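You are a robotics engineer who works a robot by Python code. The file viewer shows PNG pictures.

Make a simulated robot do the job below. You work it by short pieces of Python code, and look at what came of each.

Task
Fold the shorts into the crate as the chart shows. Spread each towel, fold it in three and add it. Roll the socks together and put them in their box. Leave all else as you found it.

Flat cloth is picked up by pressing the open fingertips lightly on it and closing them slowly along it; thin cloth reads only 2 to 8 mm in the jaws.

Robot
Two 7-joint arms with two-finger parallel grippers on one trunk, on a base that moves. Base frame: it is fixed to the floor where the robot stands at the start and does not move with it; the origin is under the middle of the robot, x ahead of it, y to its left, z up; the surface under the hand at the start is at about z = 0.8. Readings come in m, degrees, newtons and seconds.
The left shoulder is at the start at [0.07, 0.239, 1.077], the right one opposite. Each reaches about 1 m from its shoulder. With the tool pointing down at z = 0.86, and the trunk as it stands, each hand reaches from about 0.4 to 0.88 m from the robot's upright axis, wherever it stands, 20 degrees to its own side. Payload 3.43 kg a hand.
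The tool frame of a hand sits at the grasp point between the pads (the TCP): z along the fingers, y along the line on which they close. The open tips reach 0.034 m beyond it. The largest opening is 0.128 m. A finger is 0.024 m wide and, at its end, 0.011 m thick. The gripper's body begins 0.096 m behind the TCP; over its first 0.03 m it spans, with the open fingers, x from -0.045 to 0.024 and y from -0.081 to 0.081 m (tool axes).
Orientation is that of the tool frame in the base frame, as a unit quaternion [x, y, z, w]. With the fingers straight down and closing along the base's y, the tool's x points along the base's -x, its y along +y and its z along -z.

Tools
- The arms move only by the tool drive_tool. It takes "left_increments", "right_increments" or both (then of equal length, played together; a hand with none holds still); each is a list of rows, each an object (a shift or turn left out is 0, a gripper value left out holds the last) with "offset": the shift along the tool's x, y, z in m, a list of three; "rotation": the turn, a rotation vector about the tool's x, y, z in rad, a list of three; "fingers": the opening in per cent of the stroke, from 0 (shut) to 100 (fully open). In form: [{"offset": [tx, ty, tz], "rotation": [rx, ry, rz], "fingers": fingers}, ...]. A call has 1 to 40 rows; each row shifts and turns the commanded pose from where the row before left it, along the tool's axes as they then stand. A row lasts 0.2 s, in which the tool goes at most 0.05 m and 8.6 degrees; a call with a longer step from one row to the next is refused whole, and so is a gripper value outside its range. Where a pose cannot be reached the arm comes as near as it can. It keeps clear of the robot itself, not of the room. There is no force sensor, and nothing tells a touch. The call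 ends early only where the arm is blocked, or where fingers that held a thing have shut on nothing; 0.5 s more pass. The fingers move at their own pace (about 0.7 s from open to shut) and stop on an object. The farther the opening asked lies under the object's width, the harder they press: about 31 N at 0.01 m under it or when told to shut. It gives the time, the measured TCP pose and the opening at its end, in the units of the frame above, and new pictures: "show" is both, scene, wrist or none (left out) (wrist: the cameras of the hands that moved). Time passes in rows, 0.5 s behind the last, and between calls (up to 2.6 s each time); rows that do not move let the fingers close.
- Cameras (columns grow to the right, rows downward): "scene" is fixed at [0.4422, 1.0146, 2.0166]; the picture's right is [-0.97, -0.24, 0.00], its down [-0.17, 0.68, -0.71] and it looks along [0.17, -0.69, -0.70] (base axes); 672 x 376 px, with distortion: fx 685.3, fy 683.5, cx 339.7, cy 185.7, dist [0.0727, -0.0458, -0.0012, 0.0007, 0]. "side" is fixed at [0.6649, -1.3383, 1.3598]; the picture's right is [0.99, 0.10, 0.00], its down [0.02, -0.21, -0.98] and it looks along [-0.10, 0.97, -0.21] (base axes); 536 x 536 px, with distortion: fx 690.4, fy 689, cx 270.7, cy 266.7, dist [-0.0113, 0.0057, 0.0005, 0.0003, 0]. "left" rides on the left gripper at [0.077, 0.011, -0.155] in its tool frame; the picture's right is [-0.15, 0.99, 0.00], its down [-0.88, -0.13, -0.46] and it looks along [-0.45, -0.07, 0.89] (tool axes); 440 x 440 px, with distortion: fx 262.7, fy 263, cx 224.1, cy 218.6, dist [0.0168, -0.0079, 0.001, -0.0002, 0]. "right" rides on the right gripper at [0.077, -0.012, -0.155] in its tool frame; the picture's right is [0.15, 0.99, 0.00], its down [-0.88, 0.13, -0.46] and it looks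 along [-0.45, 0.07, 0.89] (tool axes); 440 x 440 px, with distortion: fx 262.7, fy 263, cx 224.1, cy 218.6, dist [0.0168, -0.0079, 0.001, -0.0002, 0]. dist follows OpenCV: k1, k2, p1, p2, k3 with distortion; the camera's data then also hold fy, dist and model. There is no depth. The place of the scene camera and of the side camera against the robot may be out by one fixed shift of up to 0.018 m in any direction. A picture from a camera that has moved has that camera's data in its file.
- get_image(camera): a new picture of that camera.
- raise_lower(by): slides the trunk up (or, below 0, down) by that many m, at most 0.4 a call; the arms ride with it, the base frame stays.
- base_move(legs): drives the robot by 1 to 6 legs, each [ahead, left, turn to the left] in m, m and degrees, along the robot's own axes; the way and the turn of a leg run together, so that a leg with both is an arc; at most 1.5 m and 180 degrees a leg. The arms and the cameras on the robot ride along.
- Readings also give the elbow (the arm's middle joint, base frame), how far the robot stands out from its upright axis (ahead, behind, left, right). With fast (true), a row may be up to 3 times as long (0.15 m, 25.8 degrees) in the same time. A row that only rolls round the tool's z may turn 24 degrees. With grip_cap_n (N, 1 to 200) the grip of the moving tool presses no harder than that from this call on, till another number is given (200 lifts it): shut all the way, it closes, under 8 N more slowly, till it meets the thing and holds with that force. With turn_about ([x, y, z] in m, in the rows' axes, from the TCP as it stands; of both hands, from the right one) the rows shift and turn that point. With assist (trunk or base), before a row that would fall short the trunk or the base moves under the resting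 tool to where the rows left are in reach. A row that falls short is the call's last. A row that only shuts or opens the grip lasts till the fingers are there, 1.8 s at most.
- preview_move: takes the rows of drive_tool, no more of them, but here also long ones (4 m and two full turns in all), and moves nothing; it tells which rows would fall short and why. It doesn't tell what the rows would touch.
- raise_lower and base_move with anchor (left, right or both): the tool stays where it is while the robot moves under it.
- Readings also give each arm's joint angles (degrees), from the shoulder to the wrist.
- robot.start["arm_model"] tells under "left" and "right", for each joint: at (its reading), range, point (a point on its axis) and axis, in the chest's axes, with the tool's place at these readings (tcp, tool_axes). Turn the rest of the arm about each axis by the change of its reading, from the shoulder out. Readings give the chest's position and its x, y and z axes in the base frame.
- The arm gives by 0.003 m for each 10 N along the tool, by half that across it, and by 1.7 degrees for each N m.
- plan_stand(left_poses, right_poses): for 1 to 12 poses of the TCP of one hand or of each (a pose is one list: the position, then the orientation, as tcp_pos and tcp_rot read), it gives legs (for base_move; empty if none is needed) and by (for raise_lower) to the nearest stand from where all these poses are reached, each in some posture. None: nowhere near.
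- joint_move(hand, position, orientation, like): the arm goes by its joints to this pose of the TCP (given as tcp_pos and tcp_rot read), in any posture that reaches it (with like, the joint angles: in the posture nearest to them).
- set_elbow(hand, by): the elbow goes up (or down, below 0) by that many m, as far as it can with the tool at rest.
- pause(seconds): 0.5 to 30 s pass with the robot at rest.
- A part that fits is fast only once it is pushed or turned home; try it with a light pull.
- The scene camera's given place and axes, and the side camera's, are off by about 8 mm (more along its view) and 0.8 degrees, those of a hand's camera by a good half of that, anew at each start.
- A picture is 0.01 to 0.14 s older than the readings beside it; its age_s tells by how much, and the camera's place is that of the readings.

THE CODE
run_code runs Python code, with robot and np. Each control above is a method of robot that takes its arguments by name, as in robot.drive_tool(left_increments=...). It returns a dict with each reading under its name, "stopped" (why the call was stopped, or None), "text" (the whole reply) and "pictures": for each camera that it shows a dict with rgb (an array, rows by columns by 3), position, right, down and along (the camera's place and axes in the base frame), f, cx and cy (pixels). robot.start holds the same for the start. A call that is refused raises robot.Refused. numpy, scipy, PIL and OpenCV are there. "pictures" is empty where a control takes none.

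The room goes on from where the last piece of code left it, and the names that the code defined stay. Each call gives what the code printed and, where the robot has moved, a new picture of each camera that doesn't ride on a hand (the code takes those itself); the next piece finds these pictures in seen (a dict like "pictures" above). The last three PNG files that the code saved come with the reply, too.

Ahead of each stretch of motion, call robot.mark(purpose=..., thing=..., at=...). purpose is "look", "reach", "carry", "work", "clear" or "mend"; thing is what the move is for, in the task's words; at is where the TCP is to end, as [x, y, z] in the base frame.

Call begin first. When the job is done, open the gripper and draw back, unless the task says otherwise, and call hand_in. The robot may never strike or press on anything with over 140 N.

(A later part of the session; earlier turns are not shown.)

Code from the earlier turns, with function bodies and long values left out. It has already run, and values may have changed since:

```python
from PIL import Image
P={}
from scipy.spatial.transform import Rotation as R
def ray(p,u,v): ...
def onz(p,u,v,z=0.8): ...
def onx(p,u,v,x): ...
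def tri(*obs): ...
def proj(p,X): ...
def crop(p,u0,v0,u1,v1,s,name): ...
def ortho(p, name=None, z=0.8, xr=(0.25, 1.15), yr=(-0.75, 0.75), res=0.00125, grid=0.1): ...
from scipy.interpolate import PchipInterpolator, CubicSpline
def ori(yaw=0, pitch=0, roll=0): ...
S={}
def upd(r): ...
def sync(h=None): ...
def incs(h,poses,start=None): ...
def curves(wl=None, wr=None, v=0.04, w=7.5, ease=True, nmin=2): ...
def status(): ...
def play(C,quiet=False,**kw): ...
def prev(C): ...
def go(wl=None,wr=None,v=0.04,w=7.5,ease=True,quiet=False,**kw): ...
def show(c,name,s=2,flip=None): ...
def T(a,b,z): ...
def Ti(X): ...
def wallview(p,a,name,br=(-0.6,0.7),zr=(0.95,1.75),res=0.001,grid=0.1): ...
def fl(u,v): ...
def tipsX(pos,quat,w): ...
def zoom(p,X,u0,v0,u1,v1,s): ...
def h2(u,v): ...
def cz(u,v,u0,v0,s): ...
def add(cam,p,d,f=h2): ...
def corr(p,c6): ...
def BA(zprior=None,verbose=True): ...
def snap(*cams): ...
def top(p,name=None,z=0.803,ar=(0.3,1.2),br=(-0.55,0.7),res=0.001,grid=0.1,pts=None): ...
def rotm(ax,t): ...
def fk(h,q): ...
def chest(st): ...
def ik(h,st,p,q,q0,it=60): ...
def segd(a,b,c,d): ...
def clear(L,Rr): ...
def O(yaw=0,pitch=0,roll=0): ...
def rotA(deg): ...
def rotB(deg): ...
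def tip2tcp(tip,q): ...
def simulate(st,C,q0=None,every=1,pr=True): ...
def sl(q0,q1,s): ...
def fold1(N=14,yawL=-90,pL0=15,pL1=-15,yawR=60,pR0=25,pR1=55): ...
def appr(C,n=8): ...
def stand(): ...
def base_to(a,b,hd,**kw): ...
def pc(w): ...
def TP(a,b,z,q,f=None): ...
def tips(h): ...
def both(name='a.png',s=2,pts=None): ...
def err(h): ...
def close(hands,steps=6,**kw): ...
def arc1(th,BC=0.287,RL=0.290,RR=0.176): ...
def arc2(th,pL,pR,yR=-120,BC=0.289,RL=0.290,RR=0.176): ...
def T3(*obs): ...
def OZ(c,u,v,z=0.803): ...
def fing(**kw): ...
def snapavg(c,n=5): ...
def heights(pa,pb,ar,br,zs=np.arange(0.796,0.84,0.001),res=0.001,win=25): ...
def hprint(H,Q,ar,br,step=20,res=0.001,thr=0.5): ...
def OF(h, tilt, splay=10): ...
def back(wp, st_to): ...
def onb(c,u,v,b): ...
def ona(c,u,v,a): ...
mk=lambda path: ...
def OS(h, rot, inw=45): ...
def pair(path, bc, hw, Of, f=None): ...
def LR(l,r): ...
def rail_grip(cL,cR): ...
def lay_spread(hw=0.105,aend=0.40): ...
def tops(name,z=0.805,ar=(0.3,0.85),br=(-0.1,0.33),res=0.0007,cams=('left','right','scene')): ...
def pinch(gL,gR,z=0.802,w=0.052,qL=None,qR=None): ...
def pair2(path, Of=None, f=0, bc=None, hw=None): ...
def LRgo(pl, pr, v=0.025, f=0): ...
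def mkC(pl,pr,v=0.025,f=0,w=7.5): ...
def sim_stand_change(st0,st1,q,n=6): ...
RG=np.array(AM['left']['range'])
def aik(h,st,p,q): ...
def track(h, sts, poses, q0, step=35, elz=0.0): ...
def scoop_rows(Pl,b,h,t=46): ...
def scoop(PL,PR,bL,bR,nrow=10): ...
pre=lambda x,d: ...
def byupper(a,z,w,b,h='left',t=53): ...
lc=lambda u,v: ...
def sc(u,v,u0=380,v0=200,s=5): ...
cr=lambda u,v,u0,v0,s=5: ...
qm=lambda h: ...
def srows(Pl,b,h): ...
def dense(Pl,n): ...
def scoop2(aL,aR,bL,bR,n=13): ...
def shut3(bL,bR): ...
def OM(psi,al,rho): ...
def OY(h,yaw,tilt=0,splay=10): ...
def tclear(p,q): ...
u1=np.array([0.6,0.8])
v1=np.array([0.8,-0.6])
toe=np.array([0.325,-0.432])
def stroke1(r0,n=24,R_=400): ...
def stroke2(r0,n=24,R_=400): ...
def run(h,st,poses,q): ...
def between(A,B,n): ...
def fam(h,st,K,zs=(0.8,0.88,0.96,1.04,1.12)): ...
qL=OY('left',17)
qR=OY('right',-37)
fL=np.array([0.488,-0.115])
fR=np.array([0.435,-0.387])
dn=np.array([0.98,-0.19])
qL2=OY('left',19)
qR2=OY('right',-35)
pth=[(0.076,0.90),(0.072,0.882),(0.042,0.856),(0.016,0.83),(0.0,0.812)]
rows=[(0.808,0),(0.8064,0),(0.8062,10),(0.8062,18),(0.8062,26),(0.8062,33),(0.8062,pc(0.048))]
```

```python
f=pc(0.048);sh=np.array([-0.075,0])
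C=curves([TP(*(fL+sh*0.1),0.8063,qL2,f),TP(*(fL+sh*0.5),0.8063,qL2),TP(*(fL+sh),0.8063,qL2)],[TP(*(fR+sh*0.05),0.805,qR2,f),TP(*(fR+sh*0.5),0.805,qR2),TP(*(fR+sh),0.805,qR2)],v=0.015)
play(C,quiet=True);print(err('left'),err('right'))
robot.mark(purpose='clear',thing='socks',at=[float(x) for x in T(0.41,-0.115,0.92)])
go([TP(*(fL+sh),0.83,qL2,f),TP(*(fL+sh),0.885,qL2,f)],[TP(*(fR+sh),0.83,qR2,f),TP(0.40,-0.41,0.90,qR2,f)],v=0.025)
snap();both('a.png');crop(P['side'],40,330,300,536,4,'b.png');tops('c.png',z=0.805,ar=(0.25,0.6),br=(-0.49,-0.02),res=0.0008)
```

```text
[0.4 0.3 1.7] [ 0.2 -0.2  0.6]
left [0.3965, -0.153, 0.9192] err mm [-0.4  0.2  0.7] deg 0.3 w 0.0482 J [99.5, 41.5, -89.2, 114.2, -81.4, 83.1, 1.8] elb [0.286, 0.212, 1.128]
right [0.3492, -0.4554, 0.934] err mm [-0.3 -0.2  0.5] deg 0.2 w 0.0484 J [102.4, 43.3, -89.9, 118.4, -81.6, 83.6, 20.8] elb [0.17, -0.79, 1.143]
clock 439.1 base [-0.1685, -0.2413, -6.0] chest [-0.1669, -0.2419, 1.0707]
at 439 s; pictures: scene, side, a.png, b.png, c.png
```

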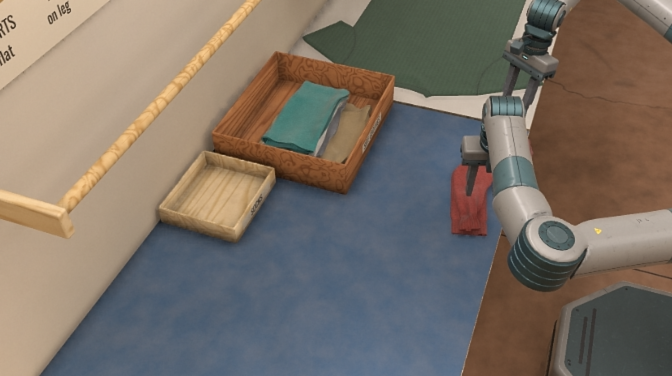

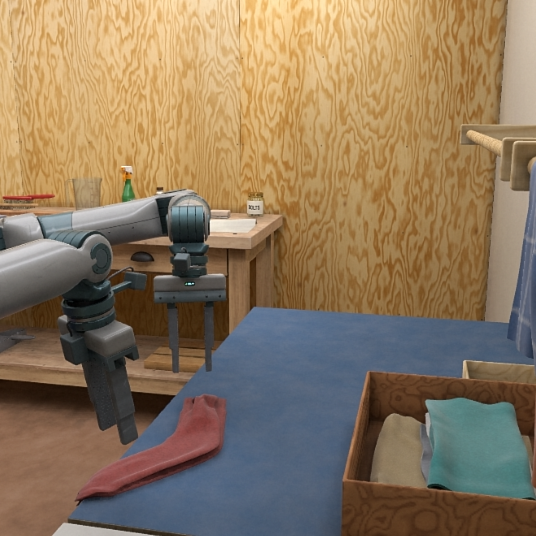

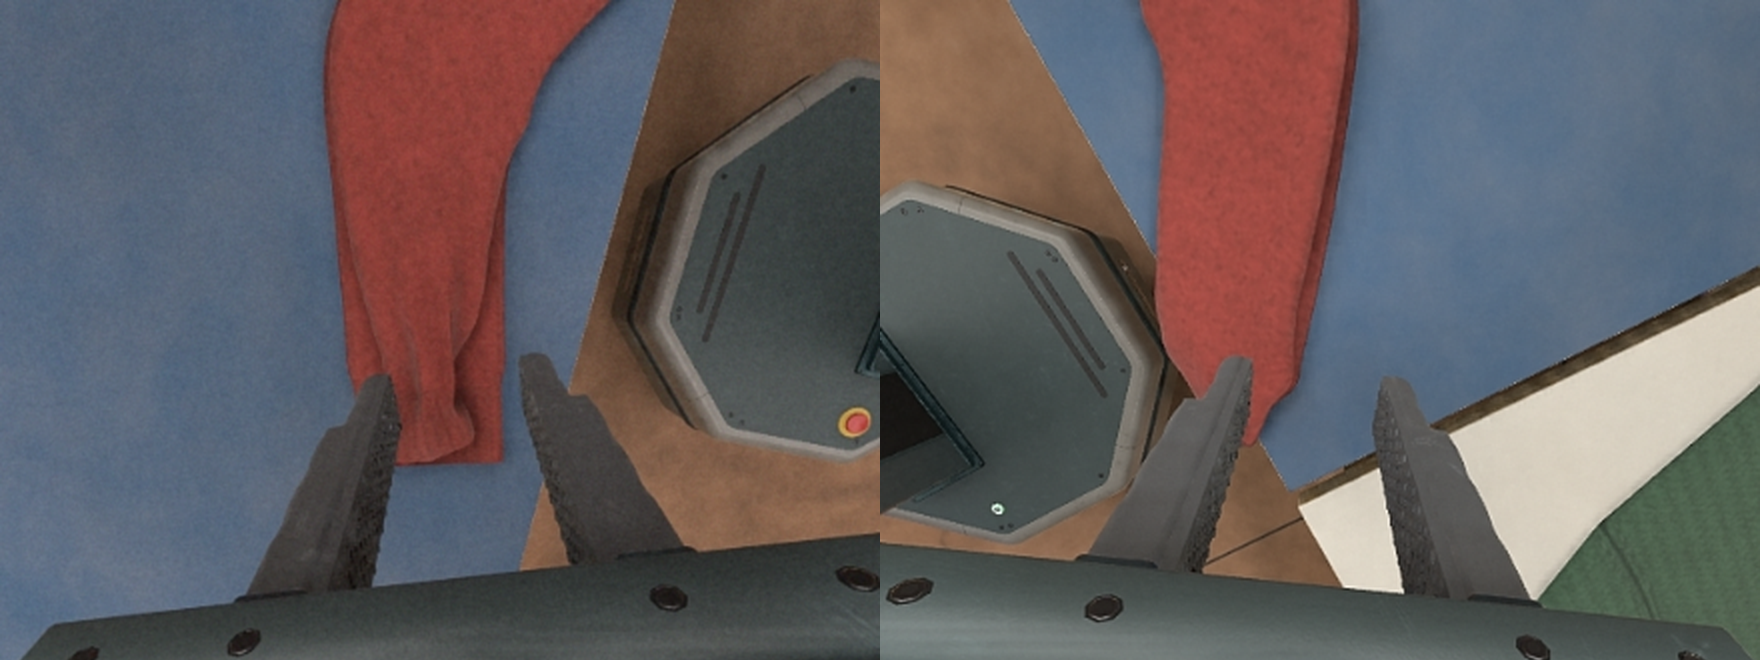

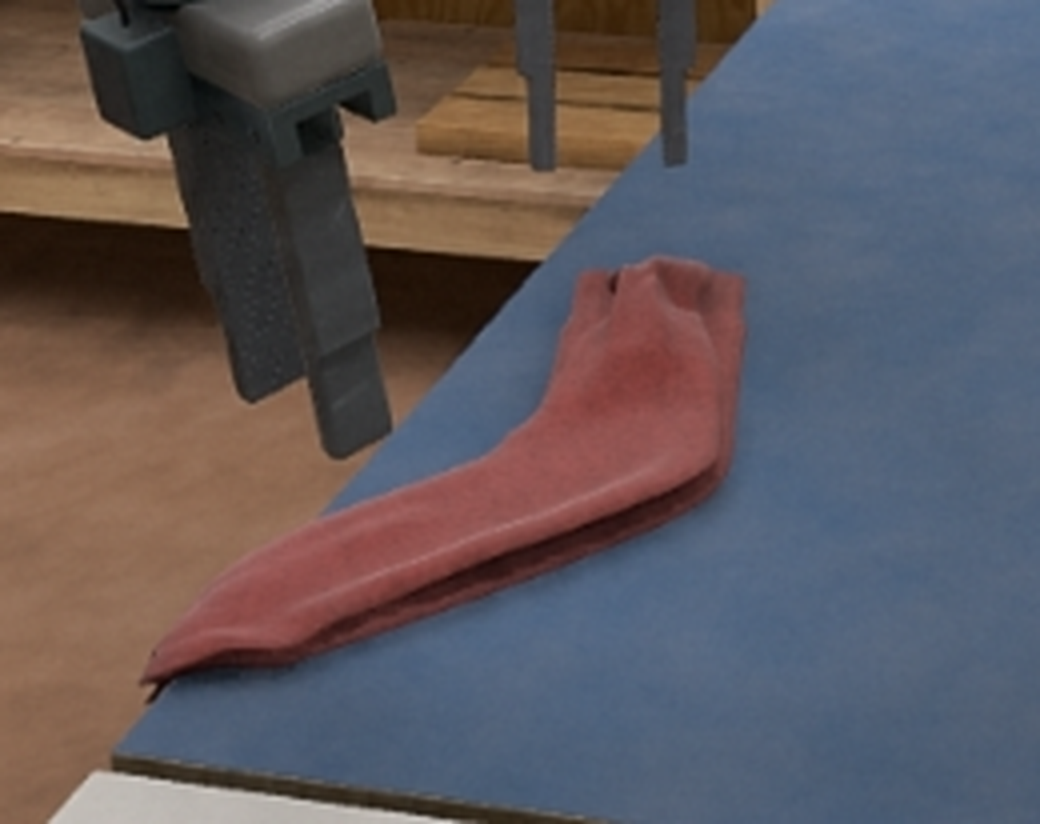

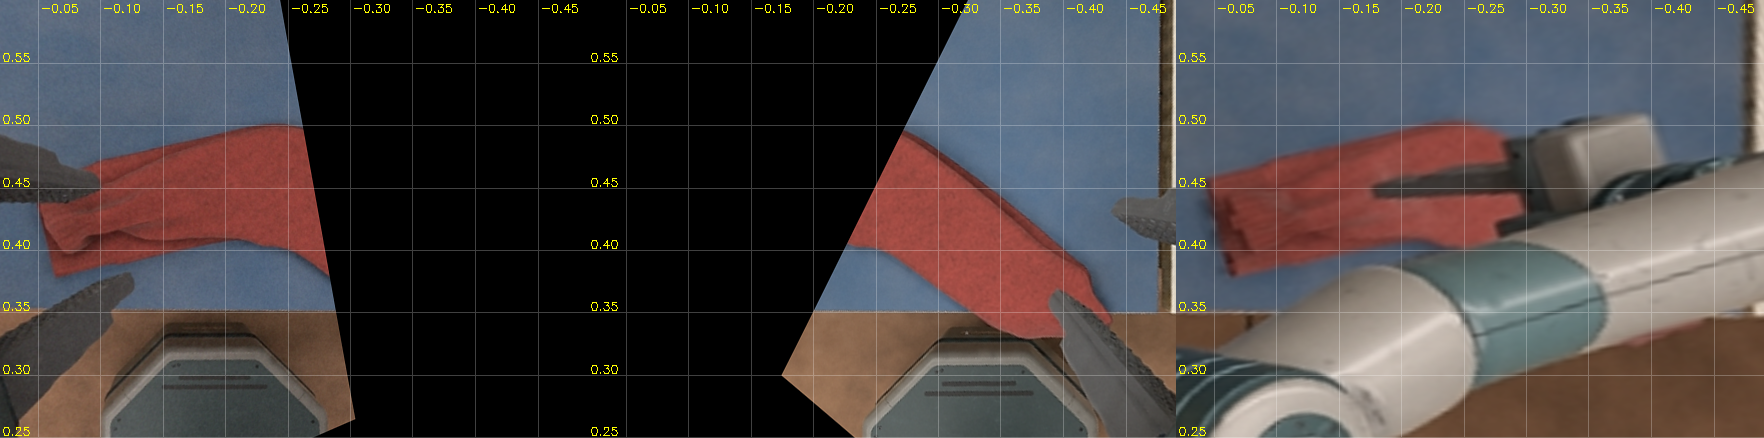

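```python
def pick(h,st,K,elz,J5=-15,J7=None):
    J,m,el=aik(h,st,K[0],K[1]);ok=(m>1)&(J[:,2]<20)&(abs(J[:,4]-J5)<70)
    if J7 is not None: ok&=abs(J[:,6]-J7)<80
    idx=np.where(ok)[0];i=idx[np.argmin(abs(el[idx,2]-elz))];return J[i],Ti(el[i])
def fkw(h,st,q):
    c,Rc=chest(st);tp,Rt,pts,axs=fk(h,q);return Rc@tp+c,R.from_matrix(Rc@Rt)
for st in [(-0.27,-0.36,0,1.071),(-0.25,-0.33,0,1.071),(-0.3,-0.38,0,1.071)]:
    pre=TP(0.295,-0.385,0.795,OM(-37,8,-85),0)
    Jp,el=pick('left',st,pre,1.0);print(st,Jp.round(),el.round(2))
    qa=np.radians(S['left_joint angles']);qb=np.radians(Jp)
    for k in np.linspace(0,1,7):
        p,o=fkw('left',st,qa+(qb-qa)*k);print('   ',Ti(p+o.apply([0,0,0.034])).round(3),'clr %.3f'%tclear(p,o))
    s1=stroke1(-85,n=41,R_=400);Qs=run('left',st,s1,qb);print('  stroke1',(len(Qs)-1)*10,np.degrees(Qs[-1][0]).round(),Ti(Qs[-1][1]['el']).round(2),'min clr %.3f'%min(tclear(p,o) for p,o,_ in s1))
    s2=stroke2(-75,n=41,R_=400);J2,el=pick('left',st,s2[0],1.05);Qs=run('left',st,s2,np.radians(J2));print('  stroke2',J2.round(),(len(Qs)-1)*10,np.degrees(Qs[-1][0]).round(),Ti(Qs[-1][1]['el']).round(2),'min clr %.3f'%min(tclear(p,o) for p,o,_ in s2))
    q=np.radians(S['right_joint angles'])
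    for K in [TP(0.434,-0.345,0.83,O(-37,0,40),0),TP(0.45,-0.32,0.82,O(-37,0,0),0),TP(0.46,-0.30,0.82,O(-37,0,-45),0),TP(0.47,-0.14,0.83,O(10,0,40),0),TP(0.47,-0.10,0.83,O(10,0,-45),0)]:
        q,e,Kk=ik('right',st,K[0],K[1],q);print('     R e %.3f'%e,np.degrees(q).round(),Ti(Kk['el']).round(2))
```

```text
(-0.27, -0.36, 0, 1.071) [  84.   26. -132.  132.  -35.  -78. -149.] [0.19 0.04 1.  ]
    [ 0.282 -0.219  0.89 ] clr 0.214
    [ 0.233 -0.339  0.859] clr 0.158
    [ 0.194 -0.43   0.863] clr 0.150
    [ 0.19  -0.484  0.878] clr 0.151
    [ 0.219 -0.495  0.877] clr 0.141
    [ 0.262 -0.462  0.847] clr 0.130
    [ 0.292 -0.386  0.799] clr 0.140
  stroke1 400 [ 22. -18.   7. 119.  24. -86.  99.] [-0.02 -0.25  0.71] min clr 0.032
  stroke2 [  88.   40. -111.  120.   -1.  -42. -161.] 400 [ 19. -23.   9. 126. -24. -69. 135.] [-0.04 -0.28  0.71] min clr 0.021
     R e 0.000 [  89.   30.  -94.  100. -106.   48.  -67.] [ 0.18 -0.79  1.06]
     R e 0.000 [  97.    0. -102.   55.  -78.   84.  -90.] [ 0.22 -0.57  1.12]
     R e 0.142 [  94.  -17. -111.   20.  -77.  114. -104.] [ 0.2  -0.45  1.09]
     R e 0.000 [  85.  -11.  -80.   26.  -65.   74. -159.] [ 0.21 -0.48  1.04]
     R e 0.360 [  94.  -20. -114.   26.  -95.  112. -130.] [ 0.19 -0.43  1.09]
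(-0.25, -0.33, 0, 1.071) [  84.   19. -133.  133.  -32.  -85. -149.] [0.23 0.03 1.  ]
    [ 0.302 -0.189  0.89 ] clr 0.214
    [ 0.247 -0.321  0.86 ] clr 0.155
    [ 0.202 -0.42   0.868] clr 0.147
    [ 0.193 -0.478  0.885] clr 0.147
    [ 0.221 -0.493  0.882] clr 0.137
    [ 0.263 -0.462  0.848] clr 0.128
    [ 0.292 -0.386  0.799] clr 0.140
  stroke1 400 [ 19. -23.   5. 122.  19. -87.  97.] [-0.02 -0.26  0.71] min clr 0.032
  stroke2 [  88.   37. -112.  123.   -1.  -49. -159.] 400 [ 15. -23.   3. 128. -28. -70. 140.] [-0.05 -0.26  0.7 ] min clr 0.021
     R e 0.000 [  89.   35.  -94.  105. -107.   48.  -66.] [ 0.19 -0.79  1.06]
     R e 0.000 [  98.    6. -102.   65.  -78.   83.  -85.] [ 0.24 -0.59  1.12]
     R e 0.111 [  90.  -23. -118.    2.  -79.  115. -117.] [ 0.2  -0.38  1.06]
     R e 0.042 [  89.  -23. -147.    2.    3.   82. -170.] [ 0.2  -0.39  1.04]
     R e 0.220 [ 118.  -23. -147.   63.  -48.   66. -132.] [ 0.17 -0.39  1.23]
(-0.3, -0.38, 0, 1.071) [  82.   32. -127.  129.  -35.  -68. -151.] [0.14 0.07 0.99]
    [ 0.252 -0.239  0.89 ] clr 0.218
    [ 0.21  -0.348  0.861] clr 0.167
    [ 0.18  -0.431  0.864] clr 0.160
    [ 0.182 -0.481  0.878] clr 0.162
    [ 0.215 -0.491  0.878] clr 0.148
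    [ 0.26  -0.459  0.85 ] clr 0.134
    [ 0.292 -0.386  0.799] clr 0.140
  stroke1 400 [ 25. -15.   9. 114.  26. -85.  98.] [-0.03 -0.25  0.71] min clr 0.032
  stroke2 [  88.   42. -111.  115.    1.  -36. -163.] 400 [ 23. -23.  15. 121. -21. -67. 132.] [-0.05 -0.3   0.72] min clr 0.021
     R e 0.000 [  88.   26.  -93.   93. -103.   48.  -72.] [ 0.17 -0.78  1.06]
     R e 0.000 [  95.   -8. -101.   38.  -78.   87.  -99.] [ 0.19 -0.53  1.1 ]
     R e 0.169 [  92.  -23. -111.    3.  -82.  115. -114.] [ 0.15 -0.42  1.07]
     R e 0.032 [  86.  -21.  -81.    4.  -60.   78. -170.] [ 0.15 -0.44  1.05]
     R e 0.378 [  92.  -23. -119.    4.  -93.  112. -142.] [ 0.15 -0.43  1.07]
at 439 s; pictures: none, as the robot has not moved
```

```python
print(toe,u1,v1)
status()
```

```text
[ 0.325 -0.432] [0.6 0.8] [ 0.8 -0.6]
left [0.3965, -0.153, 0.9192] err mm [-0.4  0.2  0.7] deg 0.3 w 0.0482 J [99.5, 41.5, -89.2, 114.2, -81.4, 83.1, 1.8] elb [0.286, 0.212, 1.128]
right [0.3492, -0.4554, 0.934] err mm [-0.3 -0.2  0.5] deg 0.2 w 0.0484 J [102.4, 43.3, -89.9, 118.4, -81.6, 83.6, 20.8] elb [0.17, -0.79, 1.143]
clock 439.1 base [-0.1685, -0.2413, -6.0] chest [-0.1669, -0.2419, 1.0707]
at 439 s; pictures: none, as the robot has not moved
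```

```python
snap()
Image.fromarray(P['scene']['rgb']).resize((1344,752),Image.LANCZOS).save('a.png')
Image.fromarray(P['side']['rgb']).resize((1072,1072),Image.LANCZOS).save('b.png')
both('c.png')
```

```text
at 439 s; pictures: a.png, b.png, c.png
```

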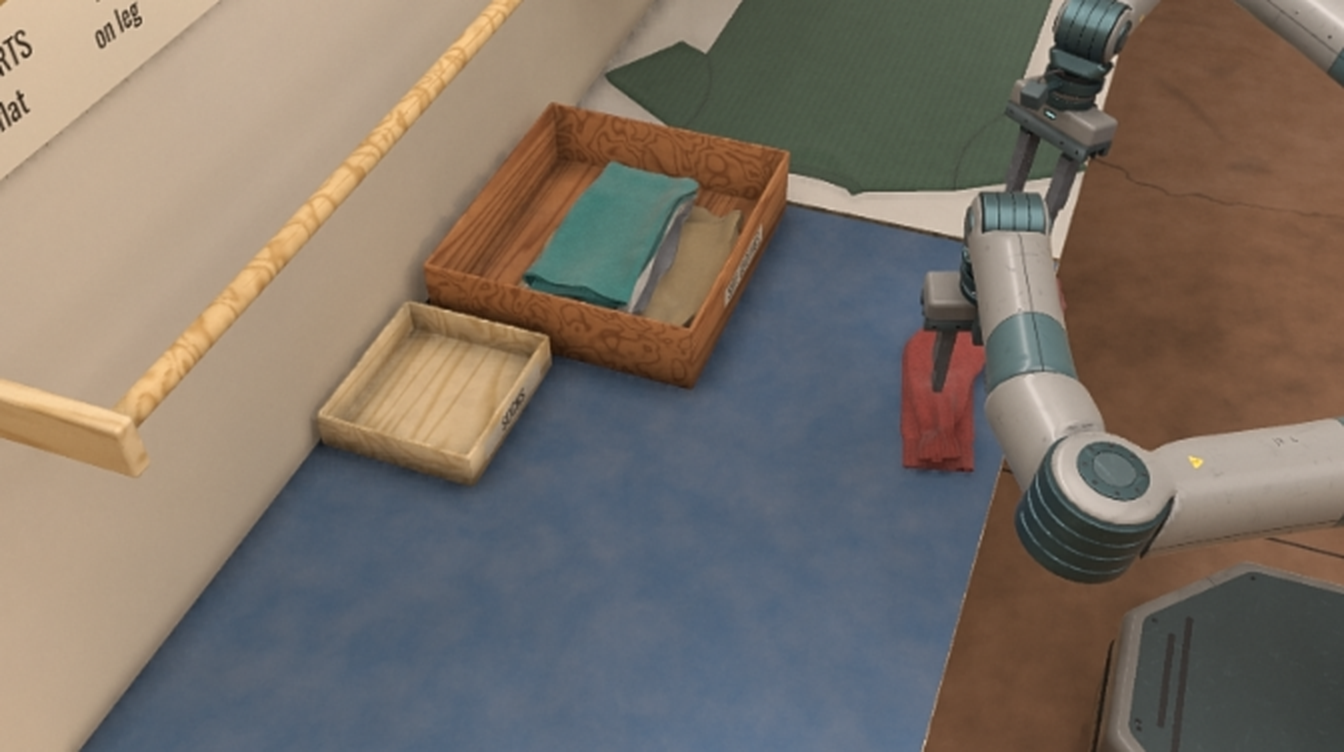

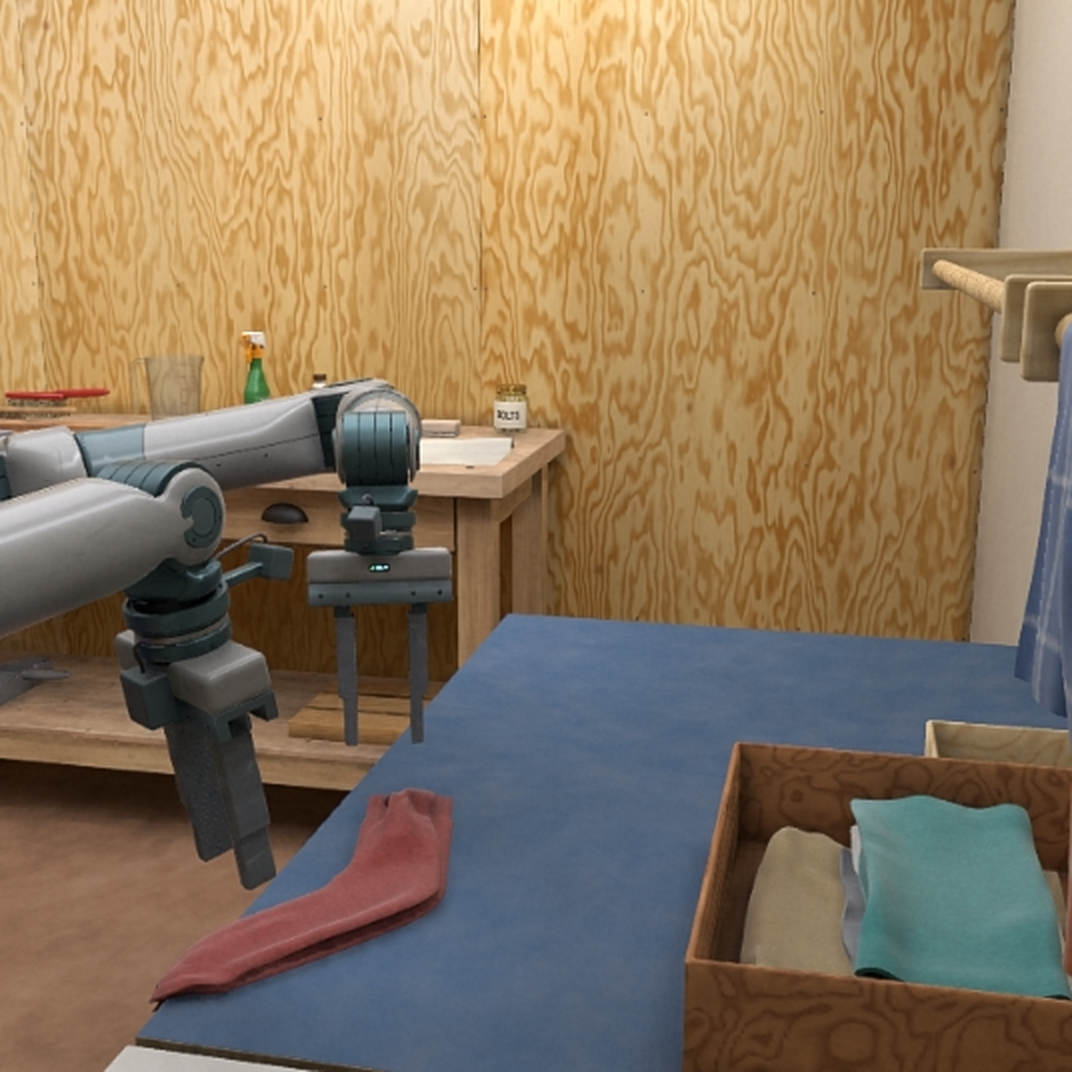

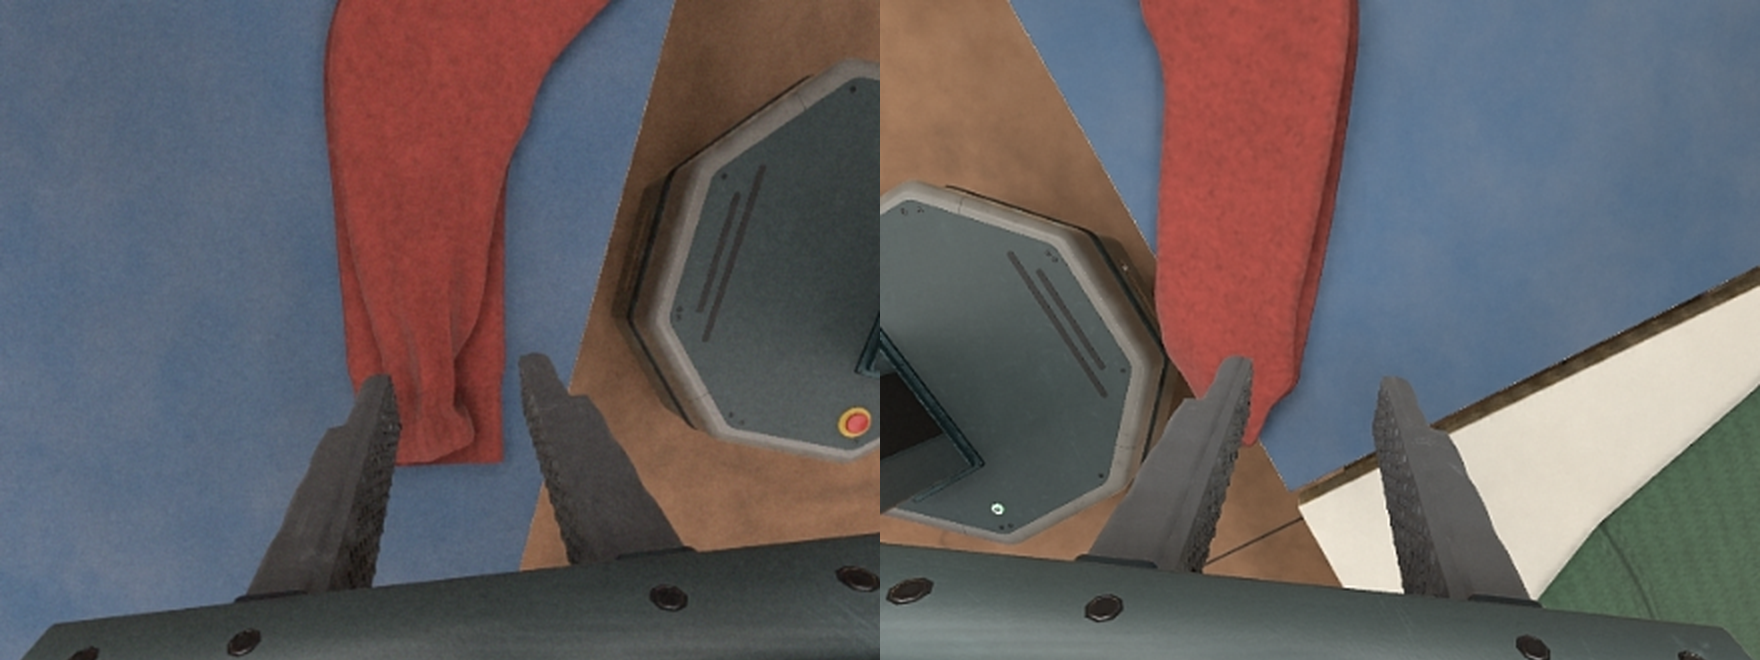

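```python
crop(P['side'],55,380,245,530,6,'a.png')
crop(P['right'],110,60,260,250,6,'b.png')
Image.fromarray(np.hstack([top(P[c],z=0.805,ar=(0.25,0.56),br=(-0.5,0.0),res=0.0007,grid=0.05) for c in ('left','right')])).save('c.png')
```

```text
at 439 s; pictures: a.png, b.png, c.png
```

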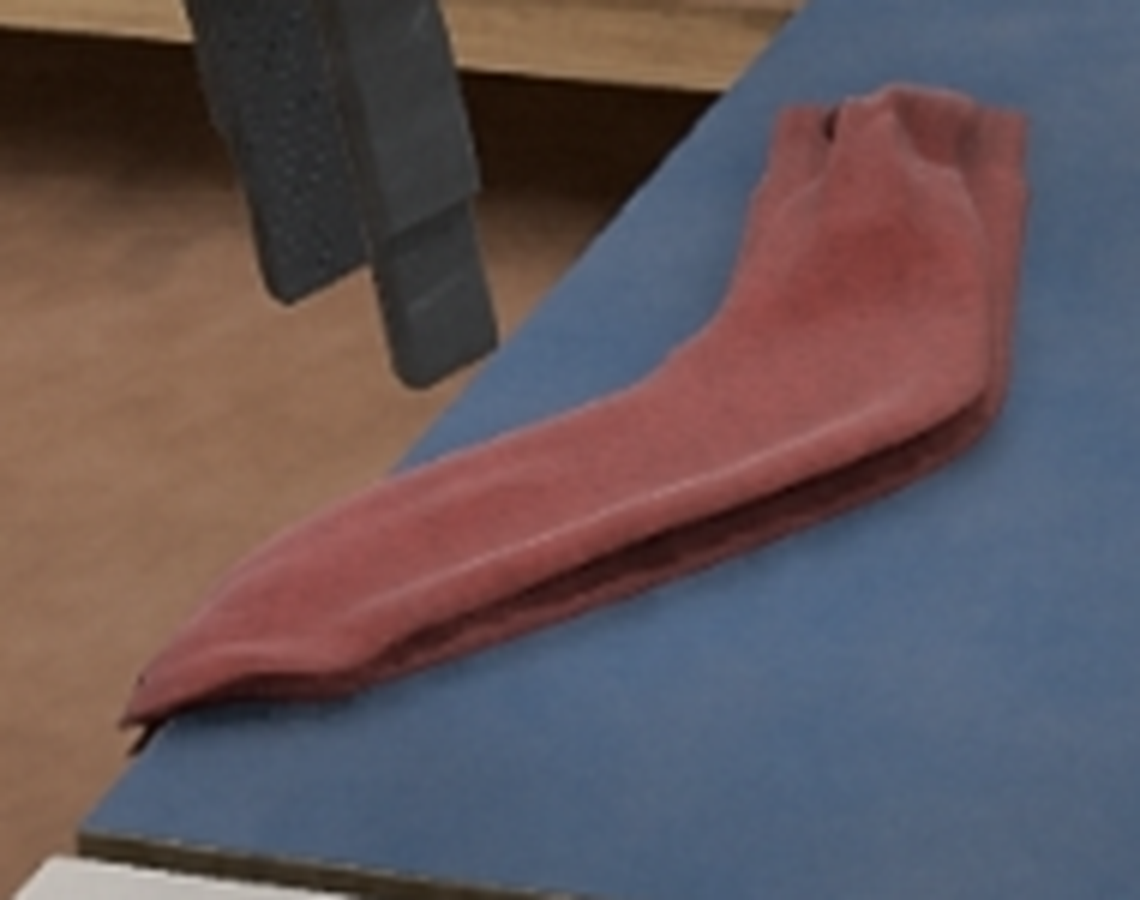

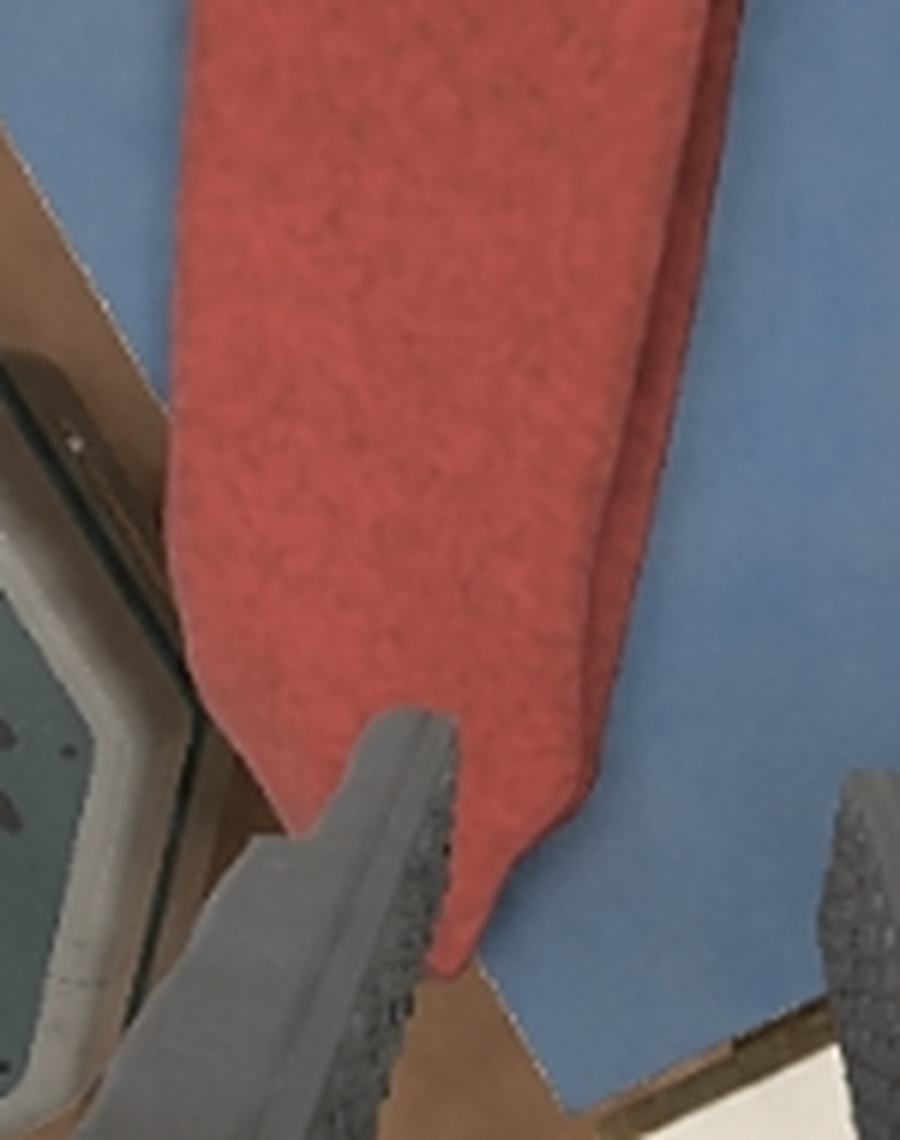

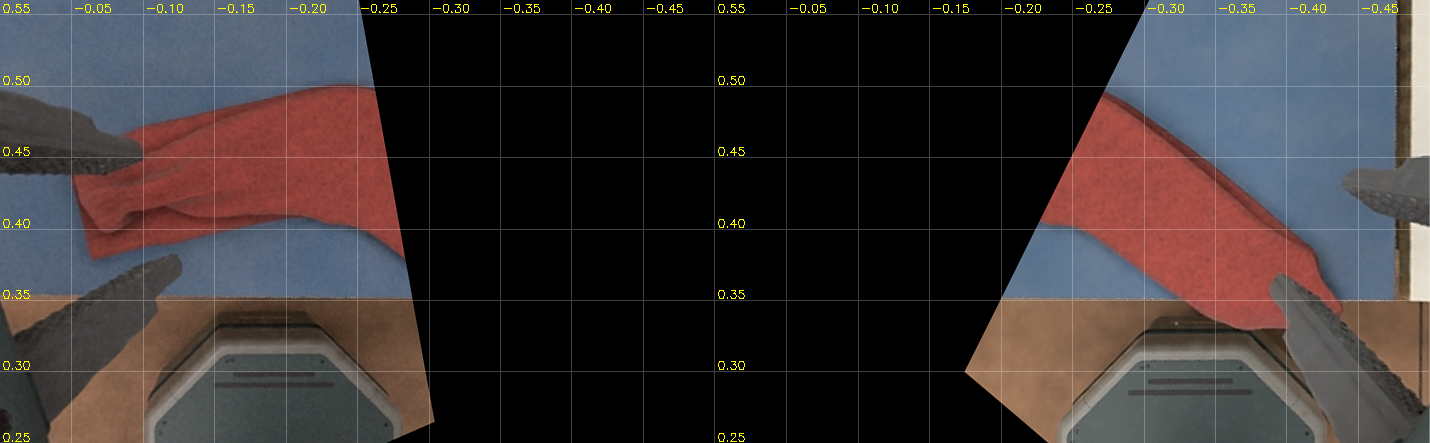

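```python
print(RG)
def fam(h,st,K,mm=2):
    r=aik(h,st,K[0],K[1])
    if r is None: print('  none');return
    J,m,el=r;idx=np.where((m>mm)&(J[:,2]<60))[0]
    for i in idx[::max(1,len(idx)//12)]: print('  ',J[i].round().astype(int),'el',Ti(el[i]).round(2),'m',m[i].round())
st=(-0.26,-0.34,0,1.071)
for rho in(-90,90):
    print('clamp rho',rho);fam('left',st,TP(0.345,-0.42,0.805,OM(-35,0,rho)))
for rho in(-90,0,90,180):
    print('meet L rho',rho);fam('left',st,TP(0.47,-0.34,1.03,OM(-90,0,rho)))
```

```text
[[ -66.  170.]
 [ -23.  147.]
 [-147.  147.]
 [   2.  144.]
 [-164.  164.]
 [-115.  115.]
 [-172.  172.]]
clamp rho -90
   [ -3 -19 -13 121  31 -44  46] el [-0.18 -0.25  0.66] m 4.0
   [  2  -4 -25 121  17 -36  73] el [-0.15 -0.15  0.64] m 19.0
   [ 10   9 -38 121  -4 -34 106] el [-0.09 -0.06  0.65] m 23.0
   [ 21  19 -54 121 -23 -38 138] el [-0.02  0.02  0.69] m 23.0
   [ 36  26 -73 121 -35 -48 162] el [0.05 0.06 0.75] m 10.0
   [  69   24 -114  121  -40  -71 -163] el [0.18 0.05 0.91] m 9.0
   [  83   16 -132  121  -36  -83 -148] el [ 0.22 -0.01  1.  ] m 15.0
   [  -3  -19  -13  121 -149   44 -134] el [-0.18 -0.25  0.66] m 4.0
   [ 18  17 -51 121 160  37 -48] el [-0.04  0.    0.68] m 4.0
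   [ 33  25 -69 121 147  46 -22] el [0.04 0.05 0.74] m 17.0
   [ 49  28 -89 121 141  57  -3] el [0.11 0.07 0.81] m 23.0
   [  66   25 -110  121  140   69   14] el [0.17 0.06 0.9 ] m 23.0
   [  81   18 -128  121  143   81   29] el [0.22 0.01 0.98] m 19.0
   [  91    7 -144  121  148   92   45] el [ 0.24 -0.07  1.05] m 3.0
clamp rho 90
   [  -3  -19  -13  121   31  -44 -134] el [-0.18 -0.25  0.66] m 4.0
   [   2   -4  -25  121   17  -36 -107] el [-0.15 -0.15  0.64] m 19.0
   [ 10   9 -38 121  -4 -34 -74] el [-0.09 -0.06  0.65] m 23.0
   [ 21  19 -54 121 -23 -38 -42] el [-0.02  0.02  0.69] m 23.0
   [ 36  26 -73 121 -35 -48 -18] el [0.05 0.06 0.75] m 23.0
   [ 53  28 -94 121 -39 -59   1] el [0.12 0.07 0.83] m 23.0
   [  69   24 -114  121  -40  -71   17] el [0.18 0.05 0.91] m 23.0
   [  83   16 -132  121  -36  -83   32] el [ 0.22 -0.01  1.  ] m 15.0
   [  -3  -19  -13  121 -149   44   46] el [-0.18 -0.25  0.66] m 4.0
   [ 18  17 -51 121 160  37 132] el [-0.04  0.    0.68] m 4.0
   [ 33  25 -69 121 147  46 158] el [0.04 0.05 0.74] m 14.0
   [  66   25 -110  121  140   69 -166] el [0.17 0.06 0.9 ] m 6.0
   [  81   18 -128  121  143   81 -151] el [0.22 0.01 0.98] m 19.0
   [  91    7 -144  121  148   92 -135] el [ 0.24 -0.07  1.05] m 3.0
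meet L rho -90
   [  60  -14   30   71   66 -112   33] el [ 0.19 -0.19  0.88] m 3.0
   [ 56  -2   8  71  85 -97  37] el [ 0.18 -0.11  0.86] m 18.0
   [ 56  10 -12  71 104 -82  36] el [ 0.18 -0.03  0.86] m 33.0
   [ 61  22 -34  71 124 -68  29] el [0.18 0.04 0.9 ] m 40.0
   [ 71  30 -59  71 148 -57  17] el [0.18 0.09 0.96] m 16.0
   [ 104   29 -125   71 -144  -58  -26] el [0.19 0.08 1.14] m 20.0
   [  59  -12   26   71 -110  110 -146] el [ 0.19 -0.17  0.88] m 5.0
   [  56    0    5   71  -91   95 -143] el [ 0.18 -0.1   0.85] m 20.0
   [  57   12  -16   71  -73   79 -145] el [ 0.18 -0.02  0.87] m 27.0
   [  63   23  -38   71  -52   66 -152] el [0.18 0.05 0.91] m 20.0
   [  74   31  -64   71  -27   56 -166] el [0.18 0.1  0.97] m 6.0
   [ 102   30 -120   71   31   57  157] el [0.19 0.09 1.13] m 15.0
meet L rho 0
   [  60  -14   30   71   66 -112  123] el [ 0.19 -0.19  0.88] m 3.0
   [ 56  -2   8  71  85 -97 127] el [ 0.18 -0.11  0.86] m 18.0
   [ 56  10 -12  71 104 -82 126] el [ 0.18 -0.03  0.86] m 33.0
   [ 61  22 -34  71 124 -68 119] el [0.18 0.04 0.9 ] m 40.0
   [ 71  30 -59  71 148 -57 107] el [0.18 0.09 0.96] m 16.0
   [ 104   29 -125   71 -144  -58   64] el [0.19 0.08 1.14] m 20.0
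   [  59  -12   26   71 -110  110  -56] el [ 0.19 -0.17  0.88] m 5.0
   [ 56   0   5  71 -91  95 -53] el [ 0.18 -0.1   0.85] m 20.0
   [ 57  12 -16  71 -73  79 -55] el [ 0.18 -0.02  0.87] m 35.0
   [ 63  23 -38  71 -52  66 -62] el [0.18 0.05 0.91] m 46.0
   [ 74  31 -64  71 -27  56 -76] el [0.18 0.1  0.97] m 54.0
   [ 88  34 -92  71   2  52 -95] el [0.19 0.11 1.05] m 55.0
   [ 102   30 -120   71   31   57 -113] el [0.19 0.09 1.13] m 27.0
meet L rho 90
   [  60  -14   30   71   66 -112 -147] el [ 0.19 -0.19  0.88] m 3.0
   [  56   -2    8   71   85  -97 -143] el [ 0.18 -0.11  0.86] m 18.0
   [  56   10  -12   71  104  -82 -144] el [ 0.18 -0.03  0.86] m 28.0
   [  61   22  -34   71  124  -68 -151] el [0.18 0.04 0.9 ] m 21.0
   [  71   30  -59   71  148  -57 -163] el [0.18 0.09 0.96] m 9.0
   [ 104   29 -125   71 -144  -58  154] el [0.19 0.08 1.14] m 18.0
   [  59  -12   26   71 -110  110   34] el [ 0.19 -0.17  0.88] m 5.0
   [ 56   0   5  71 -91  95  37] el [ 0.18 -0.1   0.85] m 20.0
   [ 57  12 -16  71 -73  79  35] el [ 0.18 -0.02  0.87] m 35.0
   [ 63  23 -38  71 -52  66  28] el [0.18 0.05 0.91] m 46.0
   [ 74  31 -64  71 -27  56  14] el [0.18 0.1  0.97] m 54.0
   [ 88  34 -92  71   2  52  -5] el [0.19 0.11 1.05] m 55.0
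   [ 102   30 -120   71   31   57  -23] el [0.19 0.09 1.13] m 27.0
meet L rho 180
   [  60  -14   30   71   66 -112  -57] el [ 0.19 -0.19  0.88] m 3.0
   [ 56  -2   8  71  85 -97 -53] el [ 0.18 -0.11  0.86] m 18.0
   [ 56  10 -12  71 104 -82 -54] el [ 0.18 -0.03  0.86] m 33.0
   [ 61  22 -34  71 124 -68 -61] el [0.18 0.04 0.9 ] m 40.0
   [ 71  30 -59  71 148 -57 -73] el [0.18 0.09 0.96] m 16.0
   [ 104   29 -125   71 -144  -58 -116] el [0.19 0.08 1.14] m 20.0
   [  59  -12   26   71 -110  110  124] el [ 0.19 -0.17  0.88] m 5.0
   [ 56   0   5  71 -91  95 127] el [ 0.18 -0.1   0.85] m 20.0
   [ 57  12 -16  71 -73  79 125] el [ 0.18 -0.02  0.87] m 35.0
   [ 63  23 -38  71 -52  66 118] el [0.18 0.05 0.91] m 46.0
   [ 74  31 -64  71 -27  56 104] el [0.18 0.1  0.97] m 54.0
   [ 88  34 -92  71   2  52  85] el [0.19 0.11 1.05] m 55.0
   [ 102   30 -120   71   31   57   67] el [0.19 0.09 1.13] m 27.0
at 439 s; pictures: none, as the robot has not moved
```

```python
def kpath(keys,n=8):
    # keys: rows (a,b,z,psi,alpha,rho) ; smooth path of fingertip poses
    K=np.array(keys,float);t=np.arange(len(K));f=PchipInterpolator(t,K)
    return [TP(x[0],x[1],x[2],OM(x[3],x[4],x[5]),0) for x in f(np.linspace(0,len(K)-1,n*(len(K)-1)+1))],f(np.linspace(0,len(K)-1,n*(len(K)-1)+1))
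def pickb(h,st,K,like,wt=(1,1,1,1,.5,.5,.5)):
    J,m,el=aik(h,st,K[0],K[1]);idx=np.where(m>1)[0];i=idx[np.argmin((((J[idx]-like)*wt)**2).sum(1))];return J[i],Ti(el[i])
keys=[(0.345,-0.42,0.805,-35,-5,70),(0.345,-0.41,0.86,-38,-10,10),(0.36,-0.39,0.93,-45,-15,-70),(0.40,-0.38,0.99,-65,-15,-160),(0.44,-0.37,1.03,-85,0,-260),(0.47,-0.36,1.05,-85,22,-360),(0.49,-0.33,1.05,-60,35,-460),(0.52,-0.3,1.05,-30,35,-550)]
for st in[(-0.26,-0.34,0,1.071),(-0.26,-0.34,0,1.25)]:
    ps,kk=kpath(keys)
    J0,el=pickb('left',st,ps[0],np.array([49,28,-89,121,141,57,160]));print(st,J0.round(),el)
    Q=run('left',st,ps,np.radians(J0))
    for i in range(0,len(Q),3): print(i,kk[i].round(2),np.degrees(Q[i][0]).round().astype(int),Ti(Q[i][1]['el']).round(2),'tc %.3f'%tclear(*ps[i][:2]))
    print(len(Q),len(ps))
```

```text
(-0.26, -0.34, 0, 1.071) [ 48.  28. -90. 118. 132.  56. 163.] [0.1025 0.0705 0.8037]
0 [  0.34  -0.42   0.8  -35.    -5.    70.  ] [ 48  28 -90 117 131  55 164] [0.1  0.07 0.81] tc 0.081
3 [  0.34  -0.42   0.82 -35.73  -6.88  49.72] [ 53  28 -95 118 130  58 148] [0.12 0.07 0.83] tc 0.068
6 [  0.34  -0.41   0.84 -36.99  -8.75  26.67] [  59   29 -100  120  129   61  130] [0.14 0.08 0.87] tc 0.061
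9 [  0.35  -0.41   0.87 -38.56 -10.69   1.16] [  65   30 -106  121  128   63  110] [0.16 0.08 0.9 ] tc 0.057
12 [  0.35  -0.4    0.89 -40.73 -13.12 -27.98] [  73   30 -112  122  126   65   88] [0.17 0.09 0.95] tc 0.078
15 [  0.36  -0.39   0.92 -43.76 -14.85 -59.39] [  81   31 -119  122  124   66   65] [0.18 0.09 1.  ] tc 0.078
18 [  0.37  -0.39   0.95 -48.65 -15.   -91.53] [  90   31 -126  120  122   64   44] [0.19 0.1  1.06] tc 0.049
21 [   0.38   -0.38    0.97  -56.65  -15.   -125.09] [  99   30 -133  115  113   59   28] [0.19 0.09 1.11] tc 0.053
24 [   0.4    -0.38    0.99  -65.    -15.   -160.  ] [ 104   29 -138  108  101   58   13] [0.19 0.09 1.15] tc 0.046
27 [   0.42   -0.38    1.01  -74.26  -11.82 -196.73] [ 109   27 -142   99   87   58   -3] [0.19 0.07 1.18] tc 0.064
30 [   0.43   -0.37    1.02  -82.81   -4.85 -234.75] [ 114   24 -145   89   72   59  -20] [0.18 0.05 1.21] tc 0.123
33 [   0.44   -0.37    1.03  -85.      2.43 -272.5 ] [ 116   23 -145   84   62   56  -46] [0.18 0.05 1.23] tc 0.154
36 [   0.46   -0.37    1.04  -85.     11.19 -310.  ] [ 120   22 -144   81   51   51  -71] [0.17 0.04 1.25] tc 0.189
39 [   0.47   -0.36    1.05  -85.     19.73 -347.5 ] [ 122   21 -143   77   38   50  -95] [0.17 0.03 1.27] tc 0.246
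42 [ 4.8000e-01 -3.5000e-01  1.0500e+00 -8.2370e+01  2.6330e+01 -3.8525e+02] [ 123   22 -140   76   26   46 -121] [0.16 0.04 1.27] tc 0.254
45 [ 4.8000e-01 -3.4000e-01  1.0500e+00 -7.1910e+01  3.2320e+01 -4.2327e+02] [ 127   23 -138   84   14   33 -143] [0.14 0.05 1.3 ] tc 0.246
48 [ 4.90e-01 -3.30e-01  1.05e+00 -6.00e+01  3.50e+01 -4.60e+02] [ 131   24 -139   90    1   20 -159] [0.12 0.05 1.32] tc 0.253
51 [ 5.0000e-01 -3.2000e-01  1.0500e+00 -4.9370e+01  3.5000e+01 -4.9488e+02] [ 135   22 -142   95  -13   10 -172] [0.11 0.04 1.34] tc 0.260
54 [ 5.1000e-01 -3.1000e-01  1.0500e+00 -3.7980e+01  3.5000e+01 -5.2843e+02] [ 139   17 -147   99  -88    4 -118] [0.1  0.01 1.36] tc 0.264
57 57
(-0.26, -0.34, 0, 1.25) [ -0.   3. -31.  91. 147.  -7. 106.] [-0.164  -0.0949  0.8186]
0 [  0.34  -0.42   0.8  -35.    -5.    70.  ] [  0   3 -30  90 147  -8 106] [-0.17 -0.1   0.82] tc 0.081
3 [  0.34  -0.42   0.82 -35.73  -6.88  49.72] [ -1   3 -29  92 137  -9  95] [-0.17 -0.1   0.82] tc 0.068
6 [  0.34  -0.41   0.84 -36.99  -8.75  26.67] [ -1   3 -28  94 127 -11  83] [-0.17 -0.1   0.82] tc 0.061
9 [  0.35  -0.41   0.87 -38.56 -10.69   1.16] [ -1   2 -25  96 117 -14  68] [-0.17 -0.1   0.82] tc 0.057
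12 [  0.35  -0.4    0.89 -40.73 -13.12 -27.98] [ -1   1 -21  98 108 -20  48] [-0.17 -0.11  0.82] tc 0.078
15 [  0.36  -0.39   0.92 -43.76 -14.85 -59.39] [  1   0 -17  99 102 -26  24] [-0.15 -0.11  0.82] tc 0.078
18 [  0.37  -0.39   0.95 -48.65 -15.   -91.53] [  4   1 -15 100  98 -32   1] [-0.13 -0.1   0.83] tc 0.049
21 [   0.38   -0.38    0.97  -56.65  -15.   -125.09] [ 10   3 -13  97  99 -41 -27] [-0.08 -0.09  0.84] tc 0.053
24 [   0.4    -0.38    0.99  -65.    -15.   -160.  ] [ 17   3 -11  91 102 -51 -60] [-0.04 -0.08  0.85] tc 0.046
27 [   0.42   -0.38    1.01  -74.26  -11.82 -196.73] [ 25   5 -10  84 103 -62 -92] [ 0.02 -0.07  0.88] tc 0.064
30 [   0.43   -0.37    1.02  -82.81   -4.85 -234.75] [  34    7  -11   77  101  -73 -126] [ 0.07 -0.06  0.92] tc 0.123
33 [   0.44   -0.37    1.03  -85.      2.43 -272.5 ] [  39    8  -12   76   97  -77 -158] [ 0.1  -0.05  0.94] tc 0.154
35 57
at 439 s; pictures: none, as the robot has not moved
```

```python
st=(-0.26,-0.34,0,1.071)
pre=TP(0.275,-0.375,0.79,OM(-35,-5,65))
Jp,el=pickb('left',st,pre,np.array([48,28,-90,118,132,56,160]));print(Jp.round(),el)
Jl=np.array(S['left_joint angles'],float);Jr=np.radians(S['right_joint angles'])
def KK(h,st,q):
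    c,Rc=chest(st);tp,Rt,pts,axs=fk(h,q);return dict(sh=Rc@pts[1]+c,el=Rc@pts[3]+c,wr=Rc@pts[5]+c,tcp=Rc@tp+c)
def jpath(h,st,JA,JB,Ko,n=14):
    p0=fkw(h,st,np.radians(JA))[0];p1=fkw(h,st,np.radians(JB))[0]
    for k in np.linspace(0,1,n):
        q=np.radians(JA+(JB-JA)*k);p,o=fkw(h,st,q);K=KK(h,st,q)
        d=p1-p0;s=np.clip((p-p0)@d/(d@d),0,1)
        print('%.2f'%k,np.degrees(q).round().astype(int),'tips',Ti(p+o.apply([0,0,0.034])).round(2),'off %.2f'%np.linalg.norm(p-p0-s*d),'tc %.2f'%tclear(p,o),'clr %.2f'%clear(K,Ko))
Kr=KK('right',st,Jr)
jpath('left',st,Jl,Jp,Kr)
```

```text
[ 41.  35. -92. 127. 124.  58. 157.] [0.0525 0.1162 0.7873]
0.00 [100  42 -89 114 -81  83   2] tips [ 0.29 -0.2   0.89] off 0.00 tc 0.21 clr 0.20
0.08 [ 95  41 -89 115 -66  81  14] tips [ 0.2  -0.23  0.87] off 0.07 tc 0.16 clr 0.18
0.15 [ 90  40 -90 116 -50  79  26] tips [ 0.12 -0.26  0.87] off 0.14 tc 0.16 clr 0.18
0.23 [ 86  40 -90 117 -34  77  38] tips [ 0.05 -0.28  0.91] off 0.20 tc 0.17 clr 0.18
0.31 [ 81  39 -90 118 -18  75  50] tips [ 0.01 -0.29  0.96] off 0.25 tc 0.16 clr 0.17
0.38 [ 77  39 -90 119  -2  74  62] tips [-0.   -0.3   1.01] off 0.28 tc 0.17 clr 0.17
0.46 [ 72  38 -91 120  13  72  74] tips [ 0.02 -0.31  1.07] off 0.29 tc 0.17 clr 0.16
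0.54 [ 68  38 -91 121  29  70  85] tips [ 0.06 -0.31  1.1 ] off 0.28 tc 0.16 clr 0.15
0.62 [ 63  37 -91 122  45  68  97] tips [ 0.11 -0.32  1.11] off 0.25 tc 0.15 clr 0.15
0.69 [ 59  37 -91 123  61  66 109] tips [ 0.18 -0.33  1.09] off 0.21 tc 0.16 clr 0.13
0.77 [ 54  36 -92 124  77  64 121] tips [ 0.23 -0.34  1.05] off 0.16 tc 0.15 clr 0.11
0.85 [ 50  36 -92 125  93  62 133] tips [ 0.27 -0.35  0.98] off 0.11 tc 0.11 clr 0.11
0.92 [ 45  35 -92 126 108  60 145] tips [ 0.29 -0.36  0.89] off 0.06 tc 0.11 clr 0.12
1.00 [ 41  35 -92 127 124  58 157] tips [ 0.27 -0.38  0.79] off 0.00 tc 0.15 clr 0.16
at 439 s; pictures: none, as the robot has not moved
```

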